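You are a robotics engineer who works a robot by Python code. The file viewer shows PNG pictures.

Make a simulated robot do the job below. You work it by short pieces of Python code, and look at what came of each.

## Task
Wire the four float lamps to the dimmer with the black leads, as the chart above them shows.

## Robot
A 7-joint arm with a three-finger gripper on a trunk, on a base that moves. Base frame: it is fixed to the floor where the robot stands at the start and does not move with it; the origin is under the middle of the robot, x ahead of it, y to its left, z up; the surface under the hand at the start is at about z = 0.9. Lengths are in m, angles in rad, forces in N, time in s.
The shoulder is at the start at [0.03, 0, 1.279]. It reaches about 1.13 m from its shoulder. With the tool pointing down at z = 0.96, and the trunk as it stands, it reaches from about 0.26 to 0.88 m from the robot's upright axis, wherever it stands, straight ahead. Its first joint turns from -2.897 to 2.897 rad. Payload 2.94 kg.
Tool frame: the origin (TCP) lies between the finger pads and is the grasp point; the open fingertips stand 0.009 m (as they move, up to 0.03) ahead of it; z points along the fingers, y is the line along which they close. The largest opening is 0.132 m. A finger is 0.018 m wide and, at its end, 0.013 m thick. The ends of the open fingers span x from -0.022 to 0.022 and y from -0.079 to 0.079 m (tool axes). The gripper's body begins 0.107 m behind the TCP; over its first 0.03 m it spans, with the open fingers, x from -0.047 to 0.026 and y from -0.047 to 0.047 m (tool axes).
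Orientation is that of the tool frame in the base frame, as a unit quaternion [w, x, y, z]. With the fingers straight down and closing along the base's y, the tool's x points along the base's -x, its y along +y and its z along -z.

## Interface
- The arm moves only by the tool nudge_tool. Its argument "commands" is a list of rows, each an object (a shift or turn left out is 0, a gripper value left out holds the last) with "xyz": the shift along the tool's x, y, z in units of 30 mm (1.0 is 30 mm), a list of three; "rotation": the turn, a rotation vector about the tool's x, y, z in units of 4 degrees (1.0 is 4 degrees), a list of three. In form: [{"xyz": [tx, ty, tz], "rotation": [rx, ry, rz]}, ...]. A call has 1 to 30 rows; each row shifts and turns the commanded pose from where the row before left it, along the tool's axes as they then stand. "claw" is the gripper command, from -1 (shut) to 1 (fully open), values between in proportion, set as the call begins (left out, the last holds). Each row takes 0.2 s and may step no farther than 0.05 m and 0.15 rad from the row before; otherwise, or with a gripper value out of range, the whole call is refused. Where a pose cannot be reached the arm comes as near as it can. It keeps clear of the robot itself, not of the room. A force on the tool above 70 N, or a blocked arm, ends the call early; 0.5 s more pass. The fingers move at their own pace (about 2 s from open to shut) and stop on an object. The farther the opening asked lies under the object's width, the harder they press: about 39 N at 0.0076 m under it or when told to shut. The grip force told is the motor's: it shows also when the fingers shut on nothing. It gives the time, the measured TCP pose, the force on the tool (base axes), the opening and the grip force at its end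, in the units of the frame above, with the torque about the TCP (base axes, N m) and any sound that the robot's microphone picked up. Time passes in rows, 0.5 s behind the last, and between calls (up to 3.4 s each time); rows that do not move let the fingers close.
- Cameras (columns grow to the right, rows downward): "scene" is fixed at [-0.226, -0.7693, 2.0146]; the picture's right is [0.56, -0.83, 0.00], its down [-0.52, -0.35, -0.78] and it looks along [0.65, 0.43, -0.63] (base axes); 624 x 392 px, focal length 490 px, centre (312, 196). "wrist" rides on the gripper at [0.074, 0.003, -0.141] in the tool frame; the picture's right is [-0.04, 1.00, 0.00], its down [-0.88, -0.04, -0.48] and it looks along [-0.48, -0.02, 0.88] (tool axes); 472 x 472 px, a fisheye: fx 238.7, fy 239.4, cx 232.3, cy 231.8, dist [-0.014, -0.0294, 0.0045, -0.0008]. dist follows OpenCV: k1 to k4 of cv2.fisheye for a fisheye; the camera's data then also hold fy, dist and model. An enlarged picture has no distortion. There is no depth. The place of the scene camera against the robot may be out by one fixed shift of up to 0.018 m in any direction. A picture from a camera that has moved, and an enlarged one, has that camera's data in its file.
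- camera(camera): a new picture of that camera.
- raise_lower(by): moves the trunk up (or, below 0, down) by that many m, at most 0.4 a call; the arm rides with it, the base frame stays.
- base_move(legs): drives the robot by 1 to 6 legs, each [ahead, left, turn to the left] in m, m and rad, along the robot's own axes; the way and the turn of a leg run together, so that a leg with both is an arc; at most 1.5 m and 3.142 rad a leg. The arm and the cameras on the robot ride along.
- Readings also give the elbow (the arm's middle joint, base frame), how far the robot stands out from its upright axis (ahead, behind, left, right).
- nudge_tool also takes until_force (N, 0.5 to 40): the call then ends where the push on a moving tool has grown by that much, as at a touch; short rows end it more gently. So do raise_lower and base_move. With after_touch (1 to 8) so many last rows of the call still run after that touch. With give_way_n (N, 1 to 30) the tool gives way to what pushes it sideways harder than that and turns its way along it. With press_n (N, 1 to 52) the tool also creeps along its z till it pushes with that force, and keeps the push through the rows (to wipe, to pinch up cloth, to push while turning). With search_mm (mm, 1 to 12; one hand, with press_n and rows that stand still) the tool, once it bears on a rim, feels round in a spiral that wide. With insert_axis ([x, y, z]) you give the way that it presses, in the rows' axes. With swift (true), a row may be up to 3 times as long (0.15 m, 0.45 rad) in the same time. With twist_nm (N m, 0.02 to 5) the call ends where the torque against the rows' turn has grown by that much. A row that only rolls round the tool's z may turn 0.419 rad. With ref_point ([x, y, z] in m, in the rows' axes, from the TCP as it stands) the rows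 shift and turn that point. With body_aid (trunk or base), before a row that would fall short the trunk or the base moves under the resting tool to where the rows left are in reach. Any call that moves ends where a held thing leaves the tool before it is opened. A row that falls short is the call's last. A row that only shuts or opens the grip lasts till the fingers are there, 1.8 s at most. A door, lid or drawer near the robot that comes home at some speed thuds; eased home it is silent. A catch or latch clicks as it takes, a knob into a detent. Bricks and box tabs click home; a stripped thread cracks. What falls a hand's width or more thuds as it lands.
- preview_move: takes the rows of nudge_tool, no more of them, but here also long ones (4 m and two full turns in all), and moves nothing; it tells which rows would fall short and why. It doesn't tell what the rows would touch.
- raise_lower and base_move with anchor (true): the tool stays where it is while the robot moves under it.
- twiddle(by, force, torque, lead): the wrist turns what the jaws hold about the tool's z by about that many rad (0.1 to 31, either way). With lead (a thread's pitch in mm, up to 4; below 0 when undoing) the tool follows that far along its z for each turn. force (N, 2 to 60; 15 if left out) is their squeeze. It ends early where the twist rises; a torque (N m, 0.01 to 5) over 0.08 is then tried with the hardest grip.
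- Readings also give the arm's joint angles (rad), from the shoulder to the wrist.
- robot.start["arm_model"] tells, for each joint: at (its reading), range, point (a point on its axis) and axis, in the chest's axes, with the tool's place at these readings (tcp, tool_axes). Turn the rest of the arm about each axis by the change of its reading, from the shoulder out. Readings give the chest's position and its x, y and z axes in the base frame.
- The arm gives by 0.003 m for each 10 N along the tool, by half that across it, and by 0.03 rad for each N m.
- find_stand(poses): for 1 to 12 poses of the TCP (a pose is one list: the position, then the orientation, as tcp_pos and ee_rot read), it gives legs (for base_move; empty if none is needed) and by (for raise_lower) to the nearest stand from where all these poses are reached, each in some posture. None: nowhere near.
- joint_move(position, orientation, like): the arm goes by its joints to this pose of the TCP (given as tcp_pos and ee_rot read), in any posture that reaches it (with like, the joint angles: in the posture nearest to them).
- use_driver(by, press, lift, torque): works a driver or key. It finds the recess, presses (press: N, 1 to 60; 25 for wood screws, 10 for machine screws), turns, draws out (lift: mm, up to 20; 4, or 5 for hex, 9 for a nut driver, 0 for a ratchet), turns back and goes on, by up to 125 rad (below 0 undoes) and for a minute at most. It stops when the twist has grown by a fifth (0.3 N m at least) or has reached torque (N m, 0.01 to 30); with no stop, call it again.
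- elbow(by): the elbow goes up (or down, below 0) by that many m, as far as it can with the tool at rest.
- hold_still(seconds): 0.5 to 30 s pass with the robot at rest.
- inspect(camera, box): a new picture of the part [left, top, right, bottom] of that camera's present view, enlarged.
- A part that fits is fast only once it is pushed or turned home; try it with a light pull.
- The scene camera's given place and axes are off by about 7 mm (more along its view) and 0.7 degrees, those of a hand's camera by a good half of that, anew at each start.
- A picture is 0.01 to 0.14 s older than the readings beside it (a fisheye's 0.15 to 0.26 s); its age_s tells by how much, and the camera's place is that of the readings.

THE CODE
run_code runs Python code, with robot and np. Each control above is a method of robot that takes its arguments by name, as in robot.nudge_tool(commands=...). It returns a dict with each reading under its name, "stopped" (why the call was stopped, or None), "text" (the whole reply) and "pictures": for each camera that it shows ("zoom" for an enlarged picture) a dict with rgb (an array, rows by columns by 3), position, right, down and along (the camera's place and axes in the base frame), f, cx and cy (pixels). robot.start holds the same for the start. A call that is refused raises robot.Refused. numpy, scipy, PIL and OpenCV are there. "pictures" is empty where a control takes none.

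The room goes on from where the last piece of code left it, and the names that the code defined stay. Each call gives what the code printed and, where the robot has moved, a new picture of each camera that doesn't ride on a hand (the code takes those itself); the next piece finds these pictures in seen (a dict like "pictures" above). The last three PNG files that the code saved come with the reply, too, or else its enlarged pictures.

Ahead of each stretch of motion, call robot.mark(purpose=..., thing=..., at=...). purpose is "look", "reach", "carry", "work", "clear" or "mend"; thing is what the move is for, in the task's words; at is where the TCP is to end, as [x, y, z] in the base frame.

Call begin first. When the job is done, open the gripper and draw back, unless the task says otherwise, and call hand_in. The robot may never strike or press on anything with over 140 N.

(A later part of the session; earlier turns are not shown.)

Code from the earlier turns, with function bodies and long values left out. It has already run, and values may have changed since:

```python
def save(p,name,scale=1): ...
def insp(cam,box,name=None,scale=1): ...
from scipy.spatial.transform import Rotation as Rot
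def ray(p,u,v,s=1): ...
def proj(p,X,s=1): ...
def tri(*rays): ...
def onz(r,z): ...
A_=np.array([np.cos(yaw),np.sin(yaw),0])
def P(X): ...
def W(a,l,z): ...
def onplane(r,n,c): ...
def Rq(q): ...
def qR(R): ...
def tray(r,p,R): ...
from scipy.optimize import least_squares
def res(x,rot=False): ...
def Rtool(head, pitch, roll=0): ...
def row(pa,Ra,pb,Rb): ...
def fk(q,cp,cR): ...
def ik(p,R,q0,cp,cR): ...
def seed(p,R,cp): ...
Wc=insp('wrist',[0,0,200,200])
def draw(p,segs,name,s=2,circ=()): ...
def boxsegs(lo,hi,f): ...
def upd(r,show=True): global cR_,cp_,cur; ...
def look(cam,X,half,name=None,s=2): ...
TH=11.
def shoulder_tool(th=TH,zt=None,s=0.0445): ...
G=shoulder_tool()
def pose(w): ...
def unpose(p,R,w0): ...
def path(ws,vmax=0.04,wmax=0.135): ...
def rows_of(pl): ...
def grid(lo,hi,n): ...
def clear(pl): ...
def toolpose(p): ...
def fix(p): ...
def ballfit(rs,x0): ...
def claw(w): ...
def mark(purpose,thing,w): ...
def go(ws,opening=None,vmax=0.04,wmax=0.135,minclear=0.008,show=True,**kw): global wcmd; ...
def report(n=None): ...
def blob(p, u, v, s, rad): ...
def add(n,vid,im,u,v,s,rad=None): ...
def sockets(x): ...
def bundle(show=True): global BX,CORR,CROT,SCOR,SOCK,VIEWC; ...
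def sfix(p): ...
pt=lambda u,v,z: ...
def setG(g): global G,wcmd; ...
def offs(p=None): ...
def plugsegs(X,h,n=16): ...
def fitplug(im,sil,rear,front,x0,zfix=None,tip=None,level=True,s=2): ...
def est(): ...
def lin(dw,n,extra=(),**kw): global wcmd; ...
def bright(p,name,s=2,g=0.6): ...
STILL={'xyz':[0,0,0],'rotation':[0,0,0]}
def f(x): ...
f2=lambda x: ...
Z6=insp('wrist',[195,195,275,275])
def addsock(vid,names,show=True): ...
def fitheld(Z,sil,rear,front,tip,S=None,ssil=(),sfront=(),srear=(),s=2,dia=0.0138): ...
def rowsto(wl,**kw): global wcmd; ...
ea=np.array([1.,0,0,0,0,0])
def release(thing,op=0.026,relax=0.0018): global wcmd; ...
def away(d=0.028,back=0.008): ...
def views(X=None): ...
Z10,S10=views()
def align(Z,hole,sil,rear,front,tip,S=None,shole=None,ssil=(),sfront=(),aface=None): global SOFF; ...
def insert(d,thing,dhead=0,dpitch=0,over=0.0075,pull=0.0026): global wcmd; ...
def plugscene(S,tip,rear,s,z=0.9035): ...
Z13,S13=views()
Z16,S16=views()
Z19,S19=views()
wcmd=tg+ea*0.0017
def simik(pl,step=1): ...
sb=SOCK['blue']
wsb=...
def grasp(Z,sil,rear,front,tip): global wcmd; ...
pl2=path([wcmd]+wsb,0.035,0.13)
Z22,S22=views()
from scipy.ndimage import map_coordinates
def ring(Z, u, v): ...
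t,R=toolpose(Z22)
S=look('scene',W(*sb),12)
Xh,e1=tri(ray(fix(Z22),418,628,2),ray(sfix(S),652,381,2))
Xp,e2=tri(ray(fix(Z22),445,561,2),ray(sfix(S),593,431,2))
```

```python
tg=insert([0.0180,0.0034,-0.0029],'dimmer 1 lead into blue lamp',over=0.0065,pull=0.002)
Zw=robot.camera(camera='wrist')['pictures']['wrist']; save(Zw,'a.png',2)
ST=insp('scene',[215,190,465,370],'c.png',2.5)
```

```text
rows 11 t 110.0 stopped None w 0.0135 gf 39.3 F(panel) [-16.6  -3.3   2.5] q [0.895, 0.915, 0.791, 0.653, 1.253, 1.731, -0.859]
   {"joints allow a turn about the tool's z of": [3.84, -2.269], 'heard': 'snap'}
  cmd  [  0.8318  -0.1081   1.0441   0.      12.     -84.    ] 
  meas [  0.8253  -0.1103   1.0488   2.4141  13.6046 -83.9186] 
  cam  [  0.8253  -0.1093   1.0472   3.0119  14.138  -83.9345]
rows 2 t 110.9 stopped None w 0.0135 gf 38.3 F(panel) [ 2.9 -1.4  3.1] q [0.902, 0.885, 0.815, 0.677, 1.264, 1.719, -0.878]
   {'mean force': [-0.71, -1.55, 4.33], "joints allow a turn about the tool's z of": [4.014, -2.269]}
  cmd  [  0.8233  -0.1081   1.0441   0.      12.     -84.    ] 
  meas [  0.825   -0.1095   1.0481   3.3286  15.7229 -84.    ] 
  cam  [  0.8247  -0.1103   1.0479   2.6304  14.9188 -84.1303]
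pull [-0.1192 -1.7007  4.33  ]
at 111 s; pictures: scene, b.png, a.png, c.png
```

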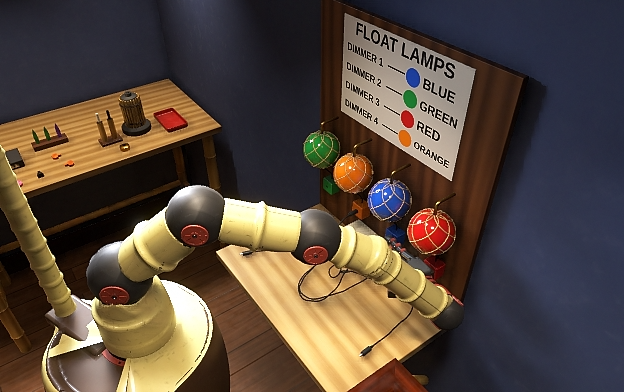

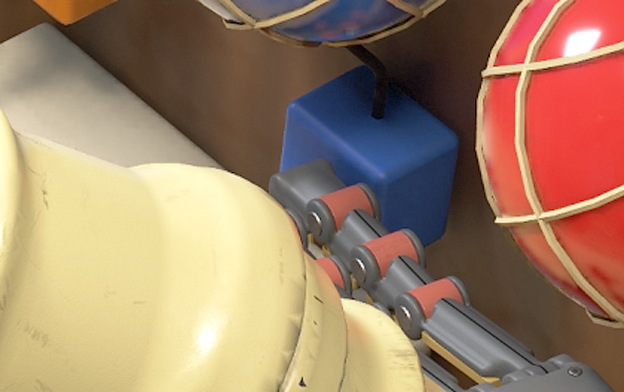

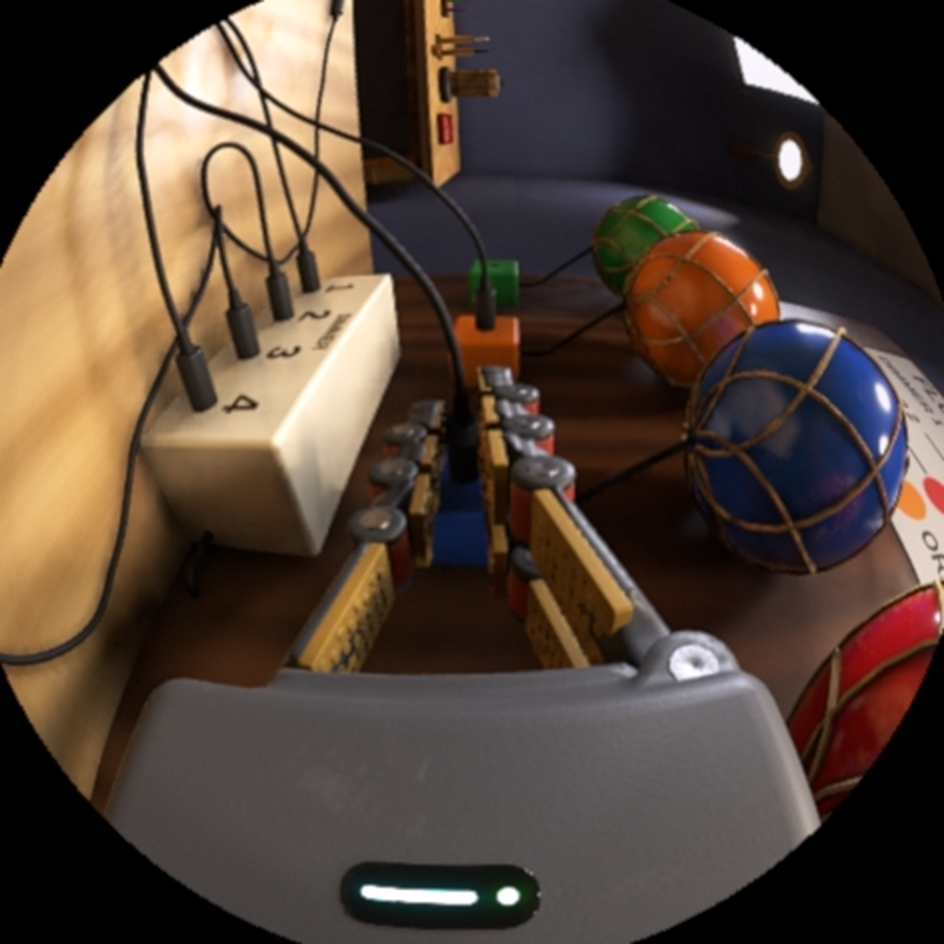

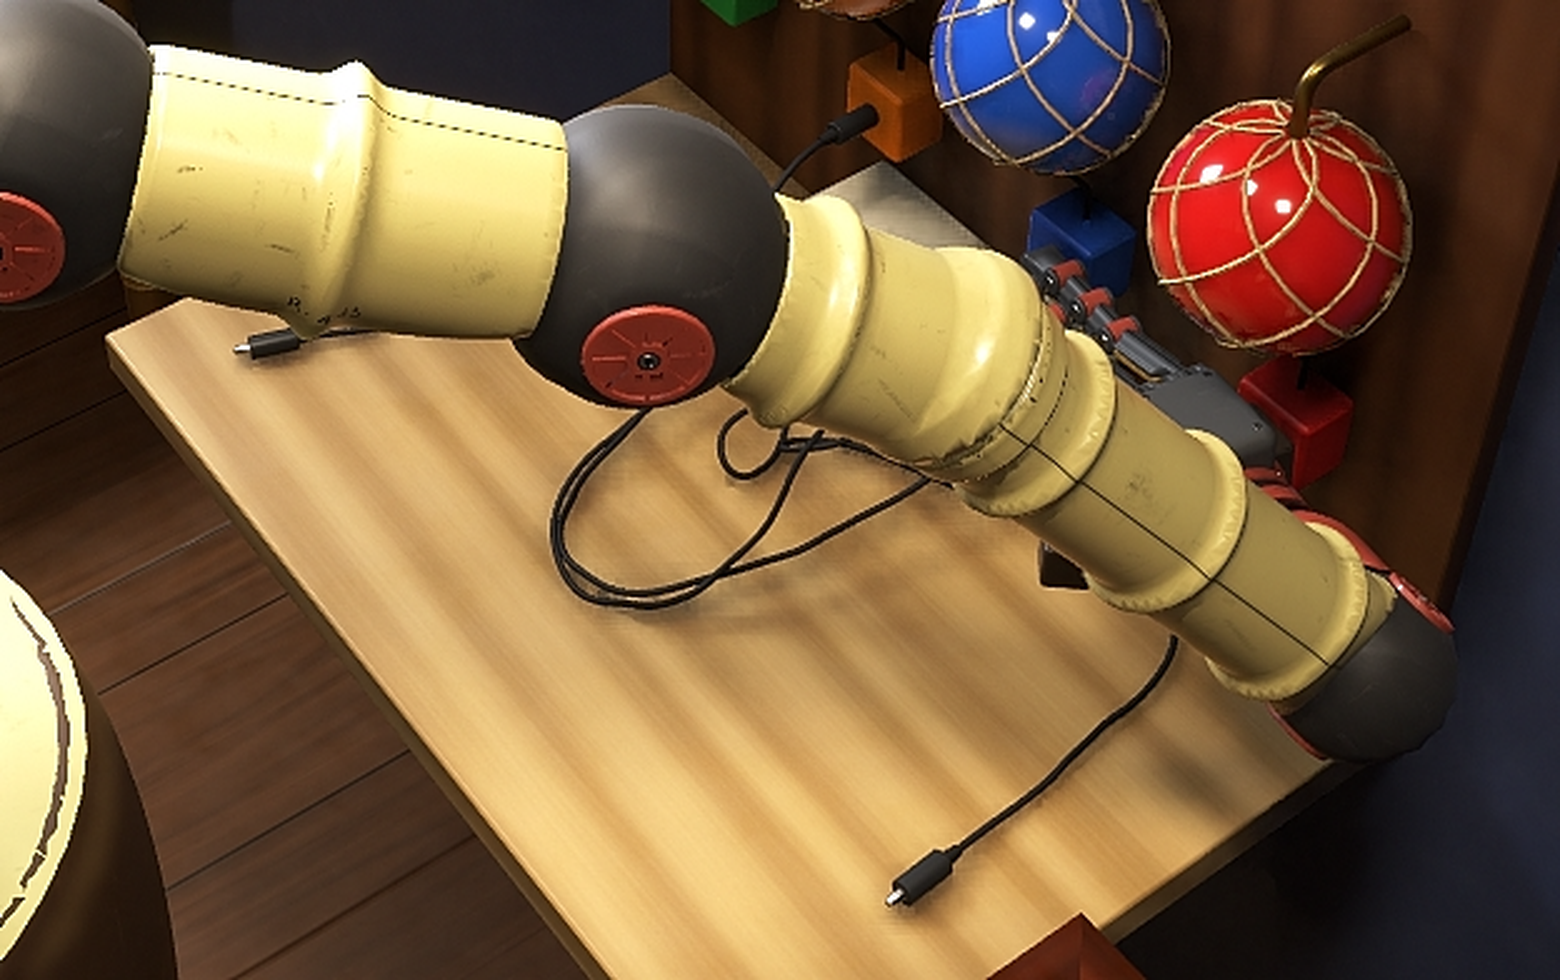

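```python
r=lin([-0.0014,-0.0003,0.0008],1,extra=[STILL]*3); print('pull',P(np.array(r['mean force'])))
Z=insp('wrist',[195,195,275,275]); bright(Z,'a.png',1)
def to_st(w):
    R=pose(w)[1]; up=P(-R[:,2]); ang=np.degrees(np.arccos(up[2])); lv=up[:2]/max(1e-9,np.linalg.norm(up[:2]))*ang
    Rl=Rot.from_rotvec(np.radians(W(-lv[1],lv[0],0))).as_matrix(); hv=P(-(Rl.T@R)[:,0]); h=np.degrees(np.arctan2(hv[1],hv[0])); h+=360*round((w[3]-h)/360)
    return np.r_[w[:3],h,lv]
def pose_st(s):
    R=Rot.from_rotvec(np.radians(W(-s[5],s[4],0))).as_matrix()@Rtool(s[3],0,0); return W(*s[:3])-R@G,R
def path_st(ss,vmax=0.04,wmax=0.14):
    global pose
    keep=pose; pose=pose_st
    try: return path(ss,vmax,wmax)
    finally: pose=keep
def go_pl(pl,wend,**kw):
    global wcmd
    rows=rows_of(pl); assert clear(pl)[0][0][0]>0.007,clear(pl); t=robot.preview_move(commands=rows)['text']; assert t.startswith('every row'),t
    r=upd(robot.nudge_tool(commands=rows,**kw),False); wcmd=np.array(wend,float); report(len(rows)); return r
wD2=plugscene(ST,(889,905),(944,859),2.5,0.9048); print(wD2)
wend=wD2+[0,0,0.02,0,0,0]; print(to_st(wcmd),to_st(wend))
mid=[[0.745,-0.175,1.045,-14,-15,-72],[0.64,-0.24,1.0,-95,-6,-33],[0.597,-0.279,0.945,-160,8,-3]]
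pl=path_st([to_st(wcmd),to_st(away(0.026,0.008))]+mid+[to_st(wend)]); print(len(pl),clear(pl),clear(pl[6:]),robot.preview_move(commands=rows_of(pl+[pose(wD2)]))['text']); simik(pl,3)
```

```text
rows 1 t 111.8 stopped None w 0.0135 gf 38.7 F(panel) [ 8.1 -1.2 -3.4] q [0.902, 0.866, 0.824, 0.691, 1.26, 1.71, -0.878]
   {'mean force': [5.86, -3.51, -3.12], "joints allow a turn about the tool's z of": [4.014, -2.269]}
  cmd  [  0.8219  -0.1084   1.0449   0.      12.     -84.    ] 
  meas [  0.8247  -0.1094   1.0482  -1.2373  11.3125 -83.8152] 
  cam  [  0.8236  -0.1093   1.0476  -1.4675  10.9543 -83.7218]
pull [ 6.7203 -1.2238 -3.12  ]
[   0.5868   -0.2854    0.905  -174.2088   11.        0.    ]
[  0.8219  -0.1084   1.0449 -10.8123 -17.5841 -82.2735] [   0.5868   -0.2854    0.925  -174.2088   10.9439    1.1099]
29 [((0.013, 'cam2', 0), 'red'), ((0.027, 'fing', 0), 'blue'), ((0.033, 'body', 1), 'ball')] [((0.033, 'cam', 17), 'ball'), ((0.057, 'fing', 22), 'counter'), ((0.064, 'fing', 22), 'table')] every row is in reach
0 [ 0.9   0.89  0.82  0.67  1.26  1.72 -0.88] 0.0
3 [ 1.01  0.76  0.86  0.78  1.1   1.69 -0.9 ] 0.0
6 [ 1.06  0.53  0.9   0.97  0.89  1.5  -0.64] 0.0
9 [ 1.05  0.41  0.9   1.08  0.79  1.37 -0.25] 0.0
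12 [1.03 0.34 0.89 1.17 0.71 1.24 0.16] 0.0
15 [0.99 0.29 0.87 1.24 0.61 1.11 0.6 ] 0.0
18 [0.94 0.28 0.85 1.29 0.46 0.97 1.09] 0.0
21 [0.88 0.29 0.82 1.32 0.27 0.87 1.62] 0.0
24 [0.82 0.34 0.8  1.33 0.05 0.81 2.19] 0.0
27 [ 0.79  0.38  0.84  1.27 -0.12  0.81  2.67] 0.0
28 [ 0.79  0.37  0.87  1.25 -0.13  0.81  2.71] 0.0
at 112 s; pictures: scene, a.png
```

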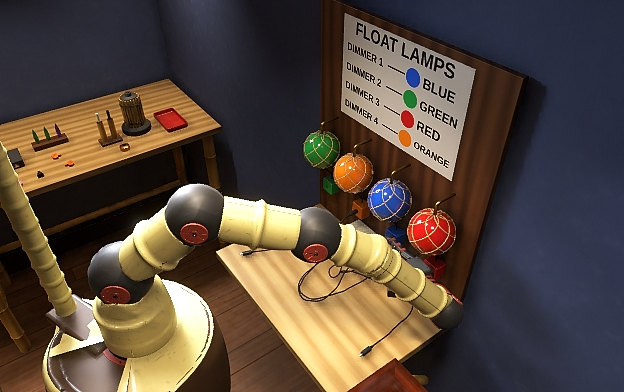

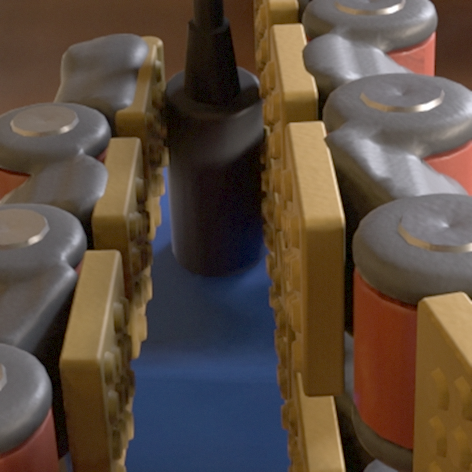

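```python
keep=wcmd+ea*0.0014
release('dimmer 1 lead in blue lamp',op=0.025,relax=0.0014); wcmd=keep+[0,-0.001,0.001,0,0,0]
pl=path_st([to_st(wcmd),to_st(away(0.026,0.008))]+mid+[to_st(wend)])
mark('reach','free plug of dimmer 3 lead',wD2)
r=go_pl(pl,wend)
Z23=insp('wrist',[195,165,275,245]); bright(Z23,'a.png')
```

```text
rows 1 t 112.8 stopped None w 0.0244 gf 0.0 F(panel) [-0.1  0.1 -1.2] q [0.902, 0.883, 0.815, 0.679, 1.26, 1.723, -0.876]
   {'mean force': [0.88, -0.39, 0.01], "joints allow a turn about the tool's z of": [4.014, -2.269]}
  cmd  [  0.8233  -0.1084   1.0449   0.      12.     -84.    ] 
  meas [  0.8245  -0.1087   1.0488   1.1726  13.1547 -84.0707] 
  cam  [  0.8246  -0.1077   1.0473   0.4734  12.5064 -84.2105]
rows 28 t 118.8 stopped None w 0.0244 gf 0.1 F(panel) [ 0.  -0.6  0. ] q [0.789, 0.394, 0.801, 1.311, -0.136, 0.798, 2.714]
   {"joints allow a turn about the tool's z of": [0.175, -5.585]}
  cmd  [   0.5868   -0.2854    0.925  -174.2088   11.        0.    ] 
  meas [   0.5869   -0.2847    0.9288 -174.268    10.8469   -0.2586] 
  cam  [   0.5866   -0.2848    0.9286 -174.1797   10.9116   -0.1617]
at 119 s; pictures: scene, a.png
```

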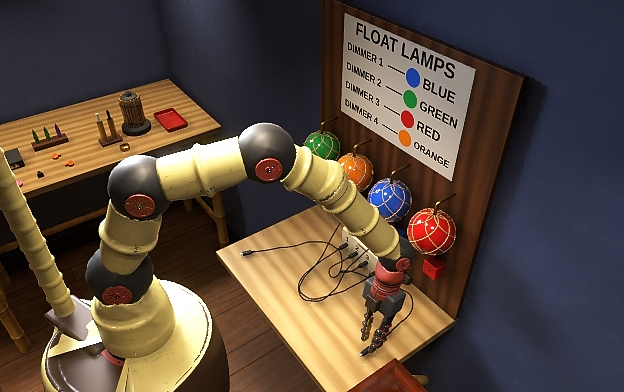

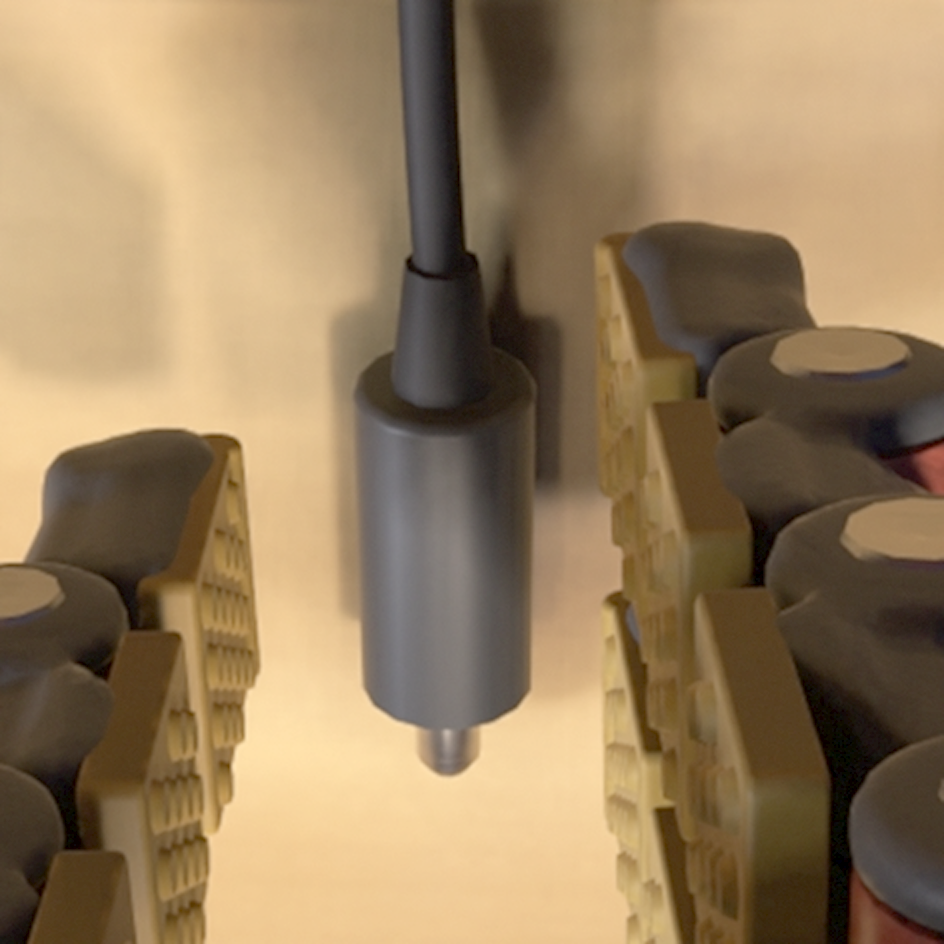

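```python
Z24=grasp(Z23,[(355,402),(536,396),(363,670),(530,668)],[(446,436)],[(447,730)],(448,777))
sr=SOCK['red']
for ro in (-55,-60,-65): print(ro,clear([pose([*sr,0,10.5,ro])]))
wend=np.array([sr[0]-0.018,sr[1]+0.001,1.046,0,11.5,-60]); e_=to_st(wend); print(e_)
pl=path_st([to_st(wcmd),[0.588,-0.286,0.94,-165,8,-2],[0.645,-0.29,1.0,-92,-4,-20],[0.745,-0.266,1.04,-22,-12,-50],e_-ea*0.02,e_],0.035,0.14)
print(len(pl),clear(pl),robot.preview_move(commands=rows_of(pl+[pose(wend+ea*0.026)]))['text']); simik(pl+[pose(wend+ea*0.026)],4)
```

```text
plug [   0.5841   -0.2855    0.9048 -176.4346    0.0435] [-0.8 -0.8 -1.2 -1.2 -1.3  2.3 -1.1  0.8  0.4]
move [-0.0019 -0.0006 -0.0237 -2.2549  0.0884  0.1617]
rows 5 t 120.2 stopped None w 0.0244 gf 0.0 F(panel) [-2.8  0.6  6.5] q [0.796, 0.428, 0.831, 1.267, -0.133, 0.784, 2.742]
   {"joints allow a turn about the tool's z of": [0.175, -5.76]}
  cmd  [   0.5849   -0.2854    0.905  -176.4788   10.9677   -0.0484] 
  meas [   0.5851   -0.2869    0.9072 -176.127    10.985    -0.2239] 
  cam  [   0.586    -0.2875    0.9053 -176.2026   10.8997   -0.225 ]
rows None t 121.3 stopped None w 0.0136 gf 36.7 F(panel) [ 0.1 -2.5  3.3] q [0.798, 0.428, 0.833, 1.265, -0.129, 0.782, 2.74]
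   {'mean force': [-1.85, -0.84, 5.93], "joints allow a turn about the tool's z of": [0.175, -5.76]}
  cmd  [   0.5849   -0.2854    0.905  -176.4788   10.9677   -0.0484] 
  meas [   0.5862   -0.2867    0.9053 -176.3668   10.7725   -0.0992] 
  cam  [   0.5872   -0.2893    0.9041 -176.3901   10.8302   -0.1044]
-55 [((0.02, 'fing', 0), 'red'), ((0.031, 'fing', 0), 'ball'), ((0.04, 'cam2', 0), 'wall')]
-60 [((0.021, 'fing', 0), 'red'), ((0.038, 'fing', 0), 'ball'), ((0.04, 'cam2', 0), 'wall')]
-65 [((0.023, 'fing', 0), 'red'), ((0.04, 'cam2', 0), 'wall'), ((0.044, 'fing', 0), 'ball')]
[  0.8073  -0.2603   1.046   -6.6544 -13.8734 -59.0542]
27 [((0.034, 'fing', 26), 'red'), ((0.037, 'fing', 26), 'ball'), ((0.044, 'fing', 0), 'table')] every row is in reach
0 [ 0.79  0.44  0.83  1.26 -0.13  0.78  2.75] 0.0
4 [0.84 0.32 0.81 1.33 0.04 0.8  2.16] 0.0
8 [0.89 0.28 0.81 1.33 0.22 0.84 1.46] 0.0
12 [0.95 0.29 0.81 1.28 0.4  0.94 0.78] 0.0
16 [1.01 0.37 0.79 1.17 0.55 1.11 0.14] 0.0
20 [ 1.05  0.53  0.75  1.02  0.7   1.32 -0.42] 0.0
24 [ 1.06  0.81  0.64  0.79  0.88  1.56 -0.89] 0.0
27 [ 1.02  0.99  0.5   0.65  0.92  1.61 -0.81] 0.0
at 121 s; pictures: scene, a.png
```

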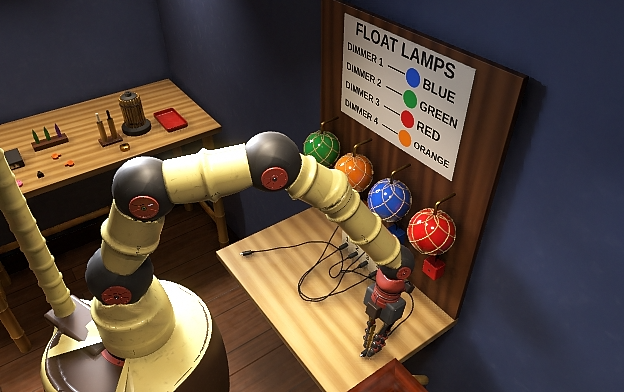

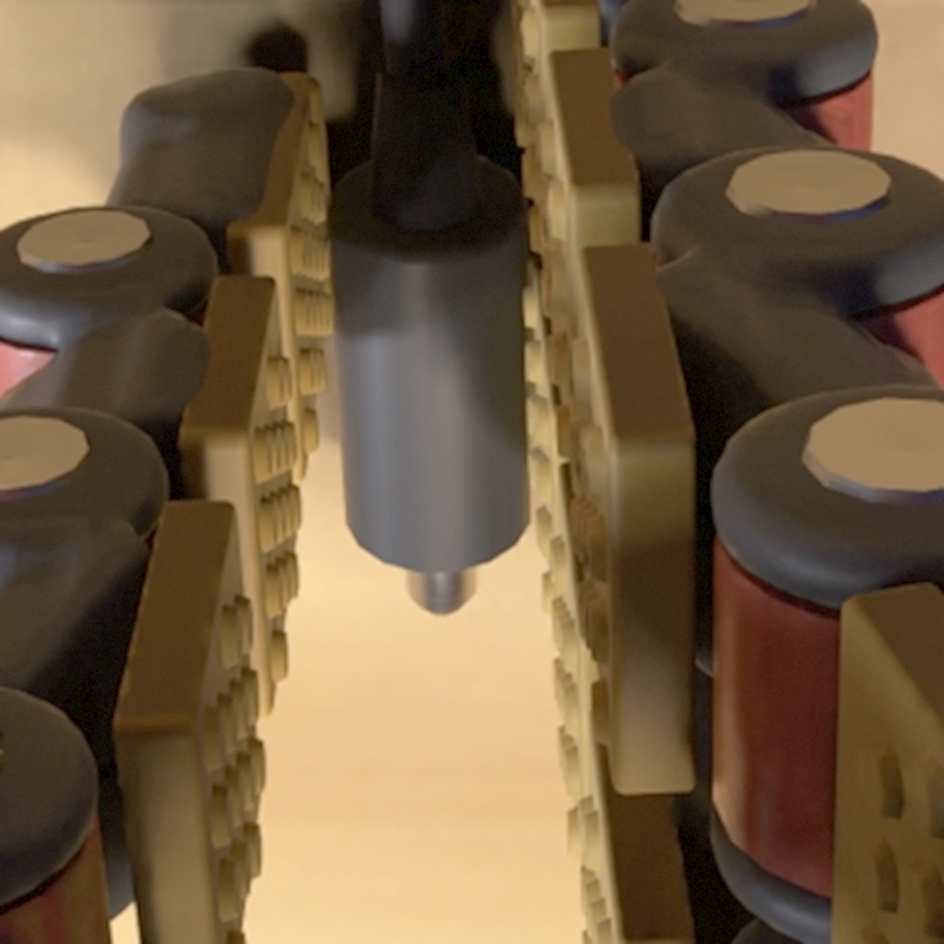

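```python
wend=np.array([sr[0]-0.020,sr[1]+0.001,1.046,0,11.5,-57]); e_=to_st(wend)
pl=path_st([to_st(wcmd),[0.588,-0.286,0.94,-165,8,-2],[0.645,-0.29,1.0,-92,-4,-20],[0.745,-0.266,1.04,-22,-12,-48],e_-ea*0.02,e_],0.035,0.14)
mark('carry','dimmer 3 lead to red lamp',wend)
r=go_pl(pl,wend)
Z25,S25=views()
```

```text
rows 26 t 127.0 stopped None w 0.0136 gf 39.1 F(panel) [ 0.5  0.9 -0.6] q [1.035, 0.824, 0.672, 0.679, 0.874, 1.559, -0.864]
   {"joints allow a turn about the tool's z of": [3.84, -2.269]}
  cmd  [  0.8053  -0.2603   1.046    0.      11.5    -57.    ] 
  meas [  0.805   -0.2626   1.0448   0.2252  11.8178 -56.9685] 
  cam  [  0.8052  -0.2617   1.0429   0.1032  11.7115 -56.9317]
at 127 s; pictures: scene, a.png, b.png, c.png
```

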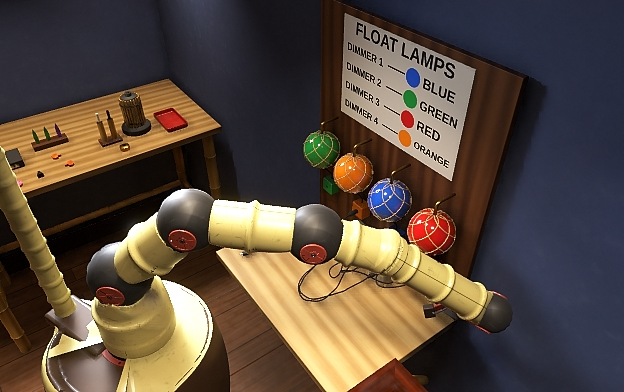

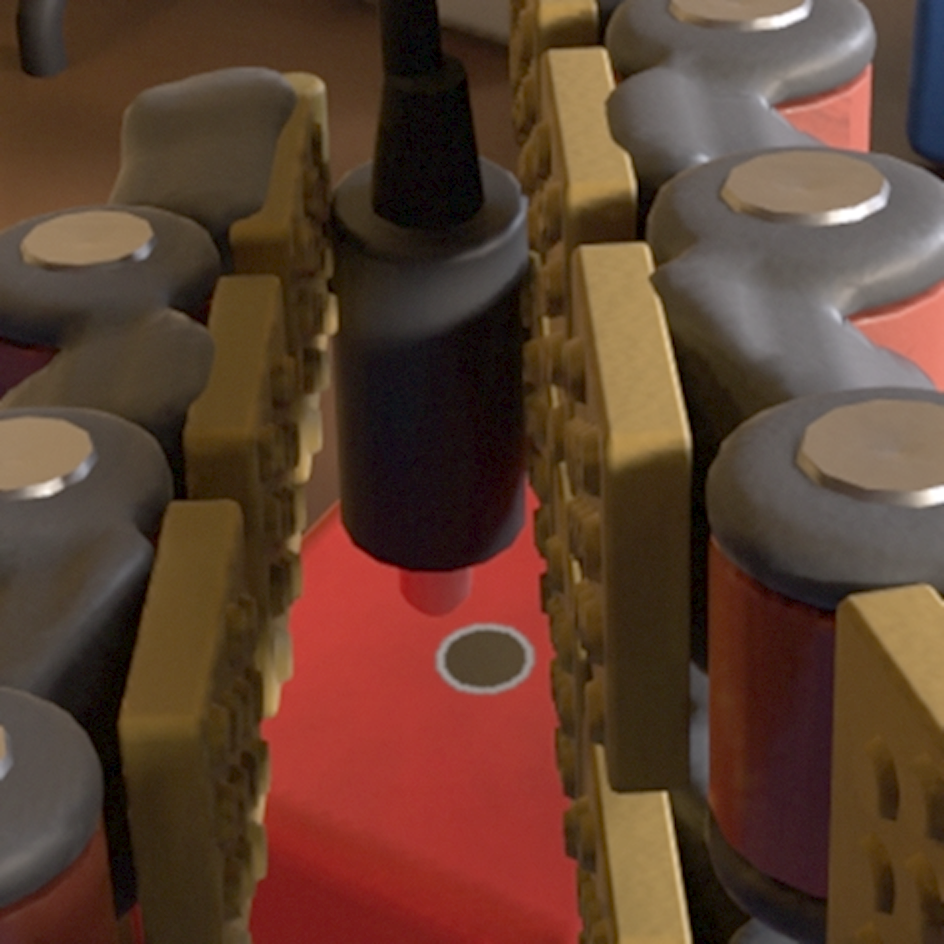

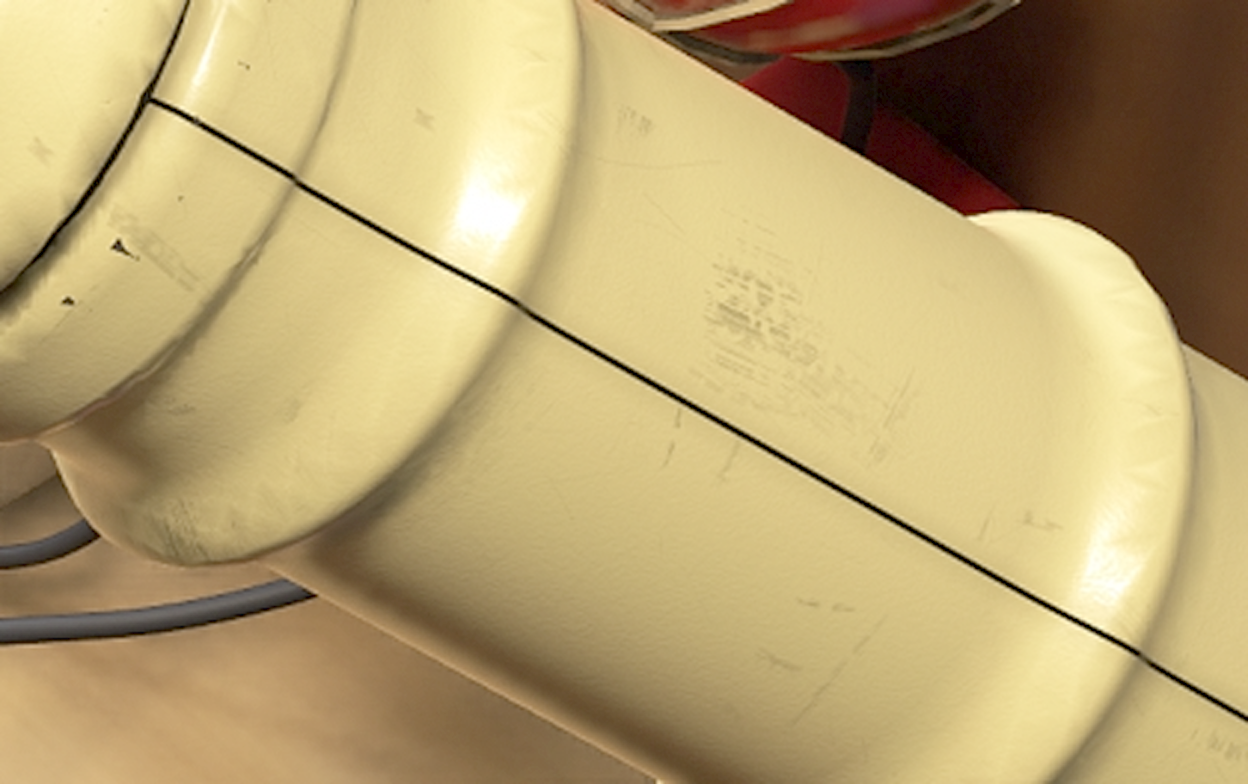

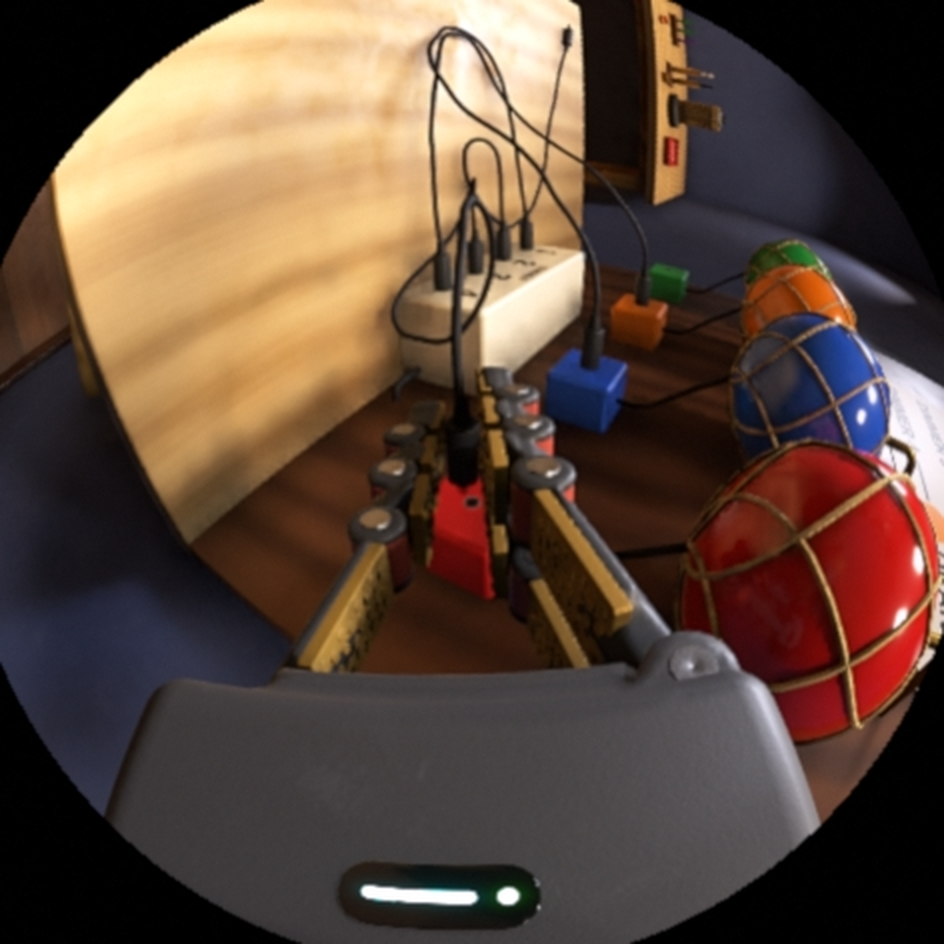

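```python
upT=np.array([-np.sin(np.radians(TH)),0,-np.cos(np.radians(TH))])
def wristonly(Z,hole,pin):
    t,R=toolpose(Z); n=R@upT; Xp=P(onplane(ray(fix(Z),*pin,2),n,n@(t+R@G)))-[0.0073,0,0]
    c,rad,o=ring(Z,*hole); ea_=(est()-unpose(t,R,wcmd))[0] if Z is Zcur else 0
    print('by size',1000*(o+c*0.003195/rad-Xp),'by plane',1000*(o+c*(0.8256-ea_-o[0])-Xp))
Zcur=Z25
wristonly(Z19,(410,647),(439,553)); wristonly(Z22,(418,628),(445,561)); wristonly(Z25,(485,658),(436,580))
x,res_=fitheld(Z25,[(332,215),(338,440),(341,510),(526,510)],[(430,262),(368,162),(490,160)],[(434,572)],(436,616),dia=0.0136); print(x,res_)
```

```text
by size [18.9853 -2.2721  2.5385] by plane [18.4931 -1.7733  2.5677]
by size [17.1193  2.6061 -2.7425] by plane [17.9095  3.4064 -2.8645]
by size [16.8475  2.768   2.2927] by plane [18.3564  4.038   1.4414]
[ 0.8072 -0.2624  1.0424 -2.021  -1.4857] [-0.4  0.5  0.   0.6 -0.7  0.  -0.6  1.4 -1.7 -0.5]
at 127 s; pictures: none, as the robot has not moved
```

```python
def insert2(d,thing,dyaw,delev,over=0.0065,pull=0.003):
    global wcmd
    R=Rot.from_rotvec(np.radians(W(0,-delev,dyaw))).as_matrix()@pose(wcmd)[1]
    tg=unpose(W(*(wcmd[:3]+d))-R@G,R,wcmd); print(tg,clear([pose(tg)]))
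    mark('work',thing,tg)
    ds=[-(d[0]+0.012)/2]+list(np.arange(-0.012,over-0.001,0.002))+[over]
    r=rowsto([tg+ea*x for x in ds],until_force=19)
    if r['stopped'] is None and 'snap' in str(r.get('heard')):
        r=lin([-over-pull,0,0],2,extra=[STILL]*3); print('pull',P(np.array(r['mean force'])))
    Z=insp('wrist',[195,195,275,275]); bright(Z,'a.png',1.5)
    return tg
tg=insert2([0.0180,0.0033,0.0014],'dimmer 3 lead into red lamp',1.6,1.3)
```

```text
[  0.8233  -0.257    1.0474   3.5995  13.8845 -56.9592] [((0.02, 'fing', 0), 'red'), ((0.03, 'fing', 0), 'ball'), ((0.043, 'cam2', 0), 'wall')]
rows 11 t 129.9 stopped stopped in row 11: the force on the tool changed by as much as was asked; the commanded pose now lies on the row's line, as far along as the tool got w 0.0136 gf 38.7 F(panel) [-7.6 -0.5  2.9] q [1.016, 0.913, 0.604, 0.609, 0.876, 1.604, -0.848]
   {"joints allow a turn about the tool's z of": [3.84, -2.269], 'heard': 'snap', 'stopped in row 11': "the force on the tool changed by as much as was asked; the commanded pose now lies on the row's line, as far along as the tool got"}
  cmd  [  0.8298  -0.257    1.0474   3.5995  13.8845 -56.9592] 
  meas [  0.8236  -0.2595   1.0467   4.2313  13.7714 -57.3934] 
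  cam  [  0.823   -0.2585   1.0451   3.9893  13.4769 -57.3666]
at 130 s; pictures: scene, a.png
```

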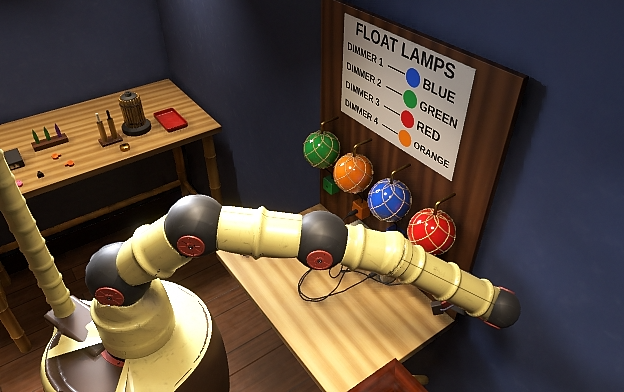

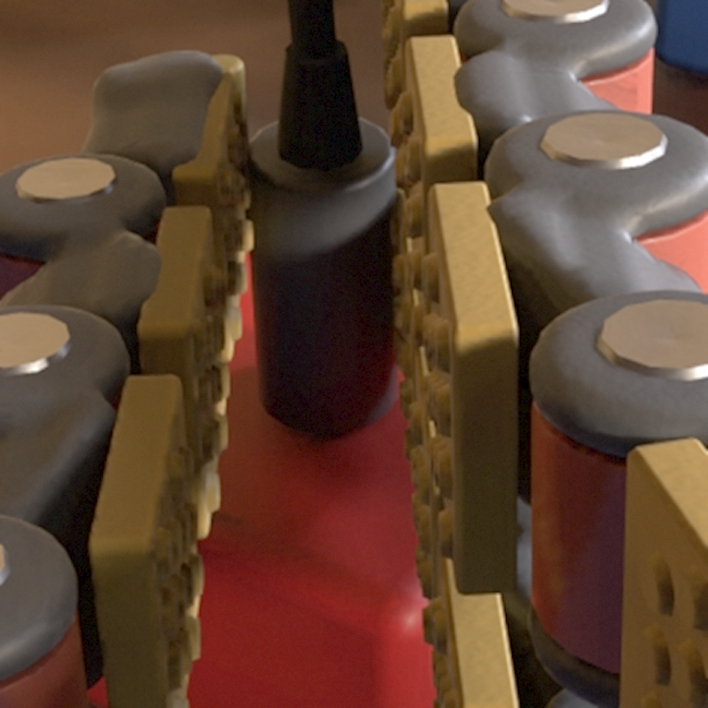

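```python
wcmd=tg+ea*0.0017
r=lin([-0.0037,0,0],1,extra=[STILL]*3); print('pull',P(np.array(r['mean force'])))
Z=insp('wrist',[195,195,275,275]); bright(Z,'a.png',1)
wA2=plugscene(ST,(234,351),(296,338),2.5,0.9048); print(wA2)
zz=look('wrist',W(*wA2[:3]),20); draw(fix(zz),plugsegs(W(*wA2[:3]),W(np.cos(np.radians(wA2[3])),np.sin(np.radians(wA2[3])),0)),'b.png',1.5)
wend=wA2+[0,0,0.02,0,0,0]; print(to_st(wcmd),to_st(wend))
mid=[[0.73,-0.275,1.075,6,-13,-49],[0.60,-0.08,1.05,70,-1,-24],[0.525,0.18,0.965,152,9,-5]]
pl=path_st([to_st(wcmd),to_st(away(0.026,0.008))]+mid+[to_st(wend)],0.045,0.145); print(len(pl),clear(pl),clear(pl[6:]),robot.preview_move(commands=rows_of(pl+[pose(wA2)]))['text']); simik(pl,3)
```

```text
rows 1 t 130.8 stopped None w 0.0136 gf 39.3 F(panel) [ 4.4 -3.1  0.5] q [1.019, 0.873, 0.634, 0.639, 0.885, 1.578, -0.866]
   {'mean force': [2.01, -4.26, 1.61], "joints allow a turn about the tool's z of": [3.84, -2.269]}
  cmd  [  0.8213  -0.257    1.0474   3.5995  13.8845 -56.9592] 
  meas [  0.8234  -0.2587   1.0465   3.8946  14.4196 -57.0625] 
  cam  [  0.8224  -0.2591   1.0465   3.8641  14.5179 -57.0397]
pull [ 3.3803 -3.2804  1.61  ]
[  0.513    0.2113   0.905  160.8502  11.       0.    ]
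[  0.8213  -0.257    1.0474  -3.9589 -12.8885 -56.5924] [  0.513    0.2113   0.925  160.8502  10.3913  -3.6084]
25 [((0.021, 'fing', 0), 'red'), ((0.029, 'fing', 2), 'ball'), ((0.045, 'cam2', 0), 'wall')] [((0.064, 'fing', 18), 'table'), ((0.089, 'cam2', 1), 'ball'), ((0.111, 'fing', 0), 'counter')] every row is in reach
0 [ 1.01  0.88  0.63  0.63  0.88  1.58 -0.86] 0.0
3 [ 1.09  0.59  0.79  0.83  0.78  1.49 -1.09] 0.0
6 [ 1.06  0.22  1.04  1.02  0.66  1.28 -1.48] 0.0
9 [ 0.92 -0.04  1.17  1.19  0.56  1.11 -1.74] 0.0
12 [ 0.73 -0.22  1.26  1.31  0.46  0.98 -1.94] 0.0
15 [ 0.51 -0.31  1.31  1.36  0.36  0.9  -2.09] 0.0
18 [ 0.28 -0.3   1.35  1.33  0.26  0.85 -2.23] 0.0
21 [ 0.05 -0.19  1.36  1.24  0.19  0.84 -2.38] 0.0
24 [-0.08 -0.02  1.36  1.14  0.18  0.81 -2.5 ] 0.0
at 131 s; pictures: scene, a.png, b.png
```

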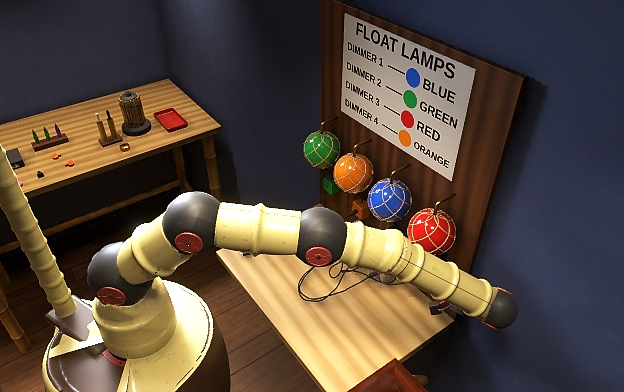

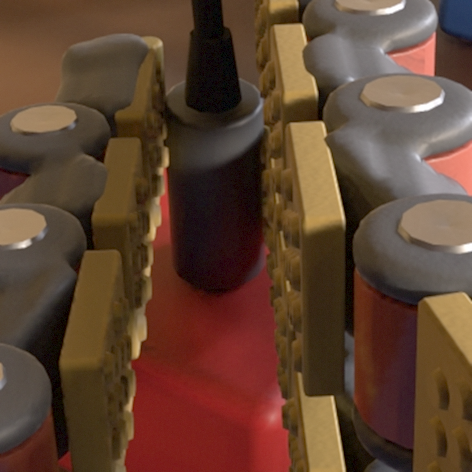

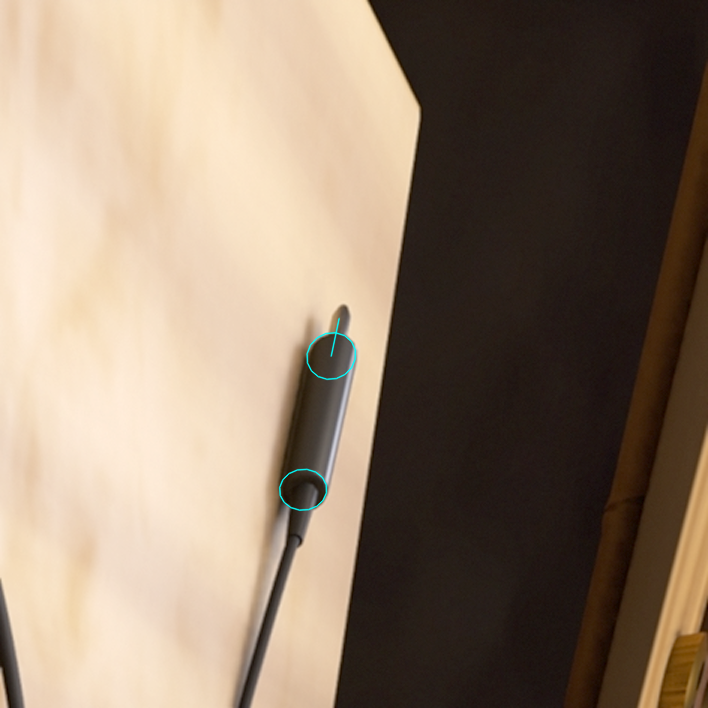

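```python
release('dimmer 3 lead in red lamp',op=0.025,relax=0.001)
pl=path_st([to_st(wcmd),to_st(away(0.026,0.008))]+mid+[to_st(wend)],0.045,0.145)
mark('reach','free plug of dimmer 2 lead',wA2)
r=go_pl(pl,wend)
Z26=insp('wrist',[195,165,275,245]); bright(Z26,'a.png')
ST2=insp('scene',[215,190,465,370],'c.png',2.5)
```

```text
rows 1 t 131.8 stopped None w 0.0244 gf 0.0 F(panel) [ 0.3 -0.2 -0.2] q [1.018, 0.881, 0.628, 0.634, 0.881, 1.585, -0.867]
   {'mean force': [0.68, -0.87, -0.02], "joints allow a turn about the tool's z of": [3.84, -2.269]}
  cmd  [  0.8223  -0.257    1.0474   3.5995  13.8845 -56.9592] 
  meas [  0.8218  -0.2573   1.0466   3.9553  14.0732 -57.0302] 
  cam  [  0.8214  -0.2567   1.0445   4.2519  14.4492 -57.036 ]
rows 24 t 137.7 stopped None w 0.0244 gf 0.1 F(panel) [-0.6 -0.6  0.1] q [-0.072, 0.033, 1.241, 1.25, 0.195, 0.766, -2.527]
   {"joints allow a turn about the tool's z of": [5.585, -0.524]}
  cmd  [  0.513    0.2113   0.925  160.8502  11.       0.    ] 
  meas [  0.5159   0.2113   0.9244 160.7847  11.2148  -0.0344] 
  cam  [  0.5135   0.212    0.9221 160.8207  11.1851  -0.0023]
at 138 s; pictures: scene, a.png, c.png
```

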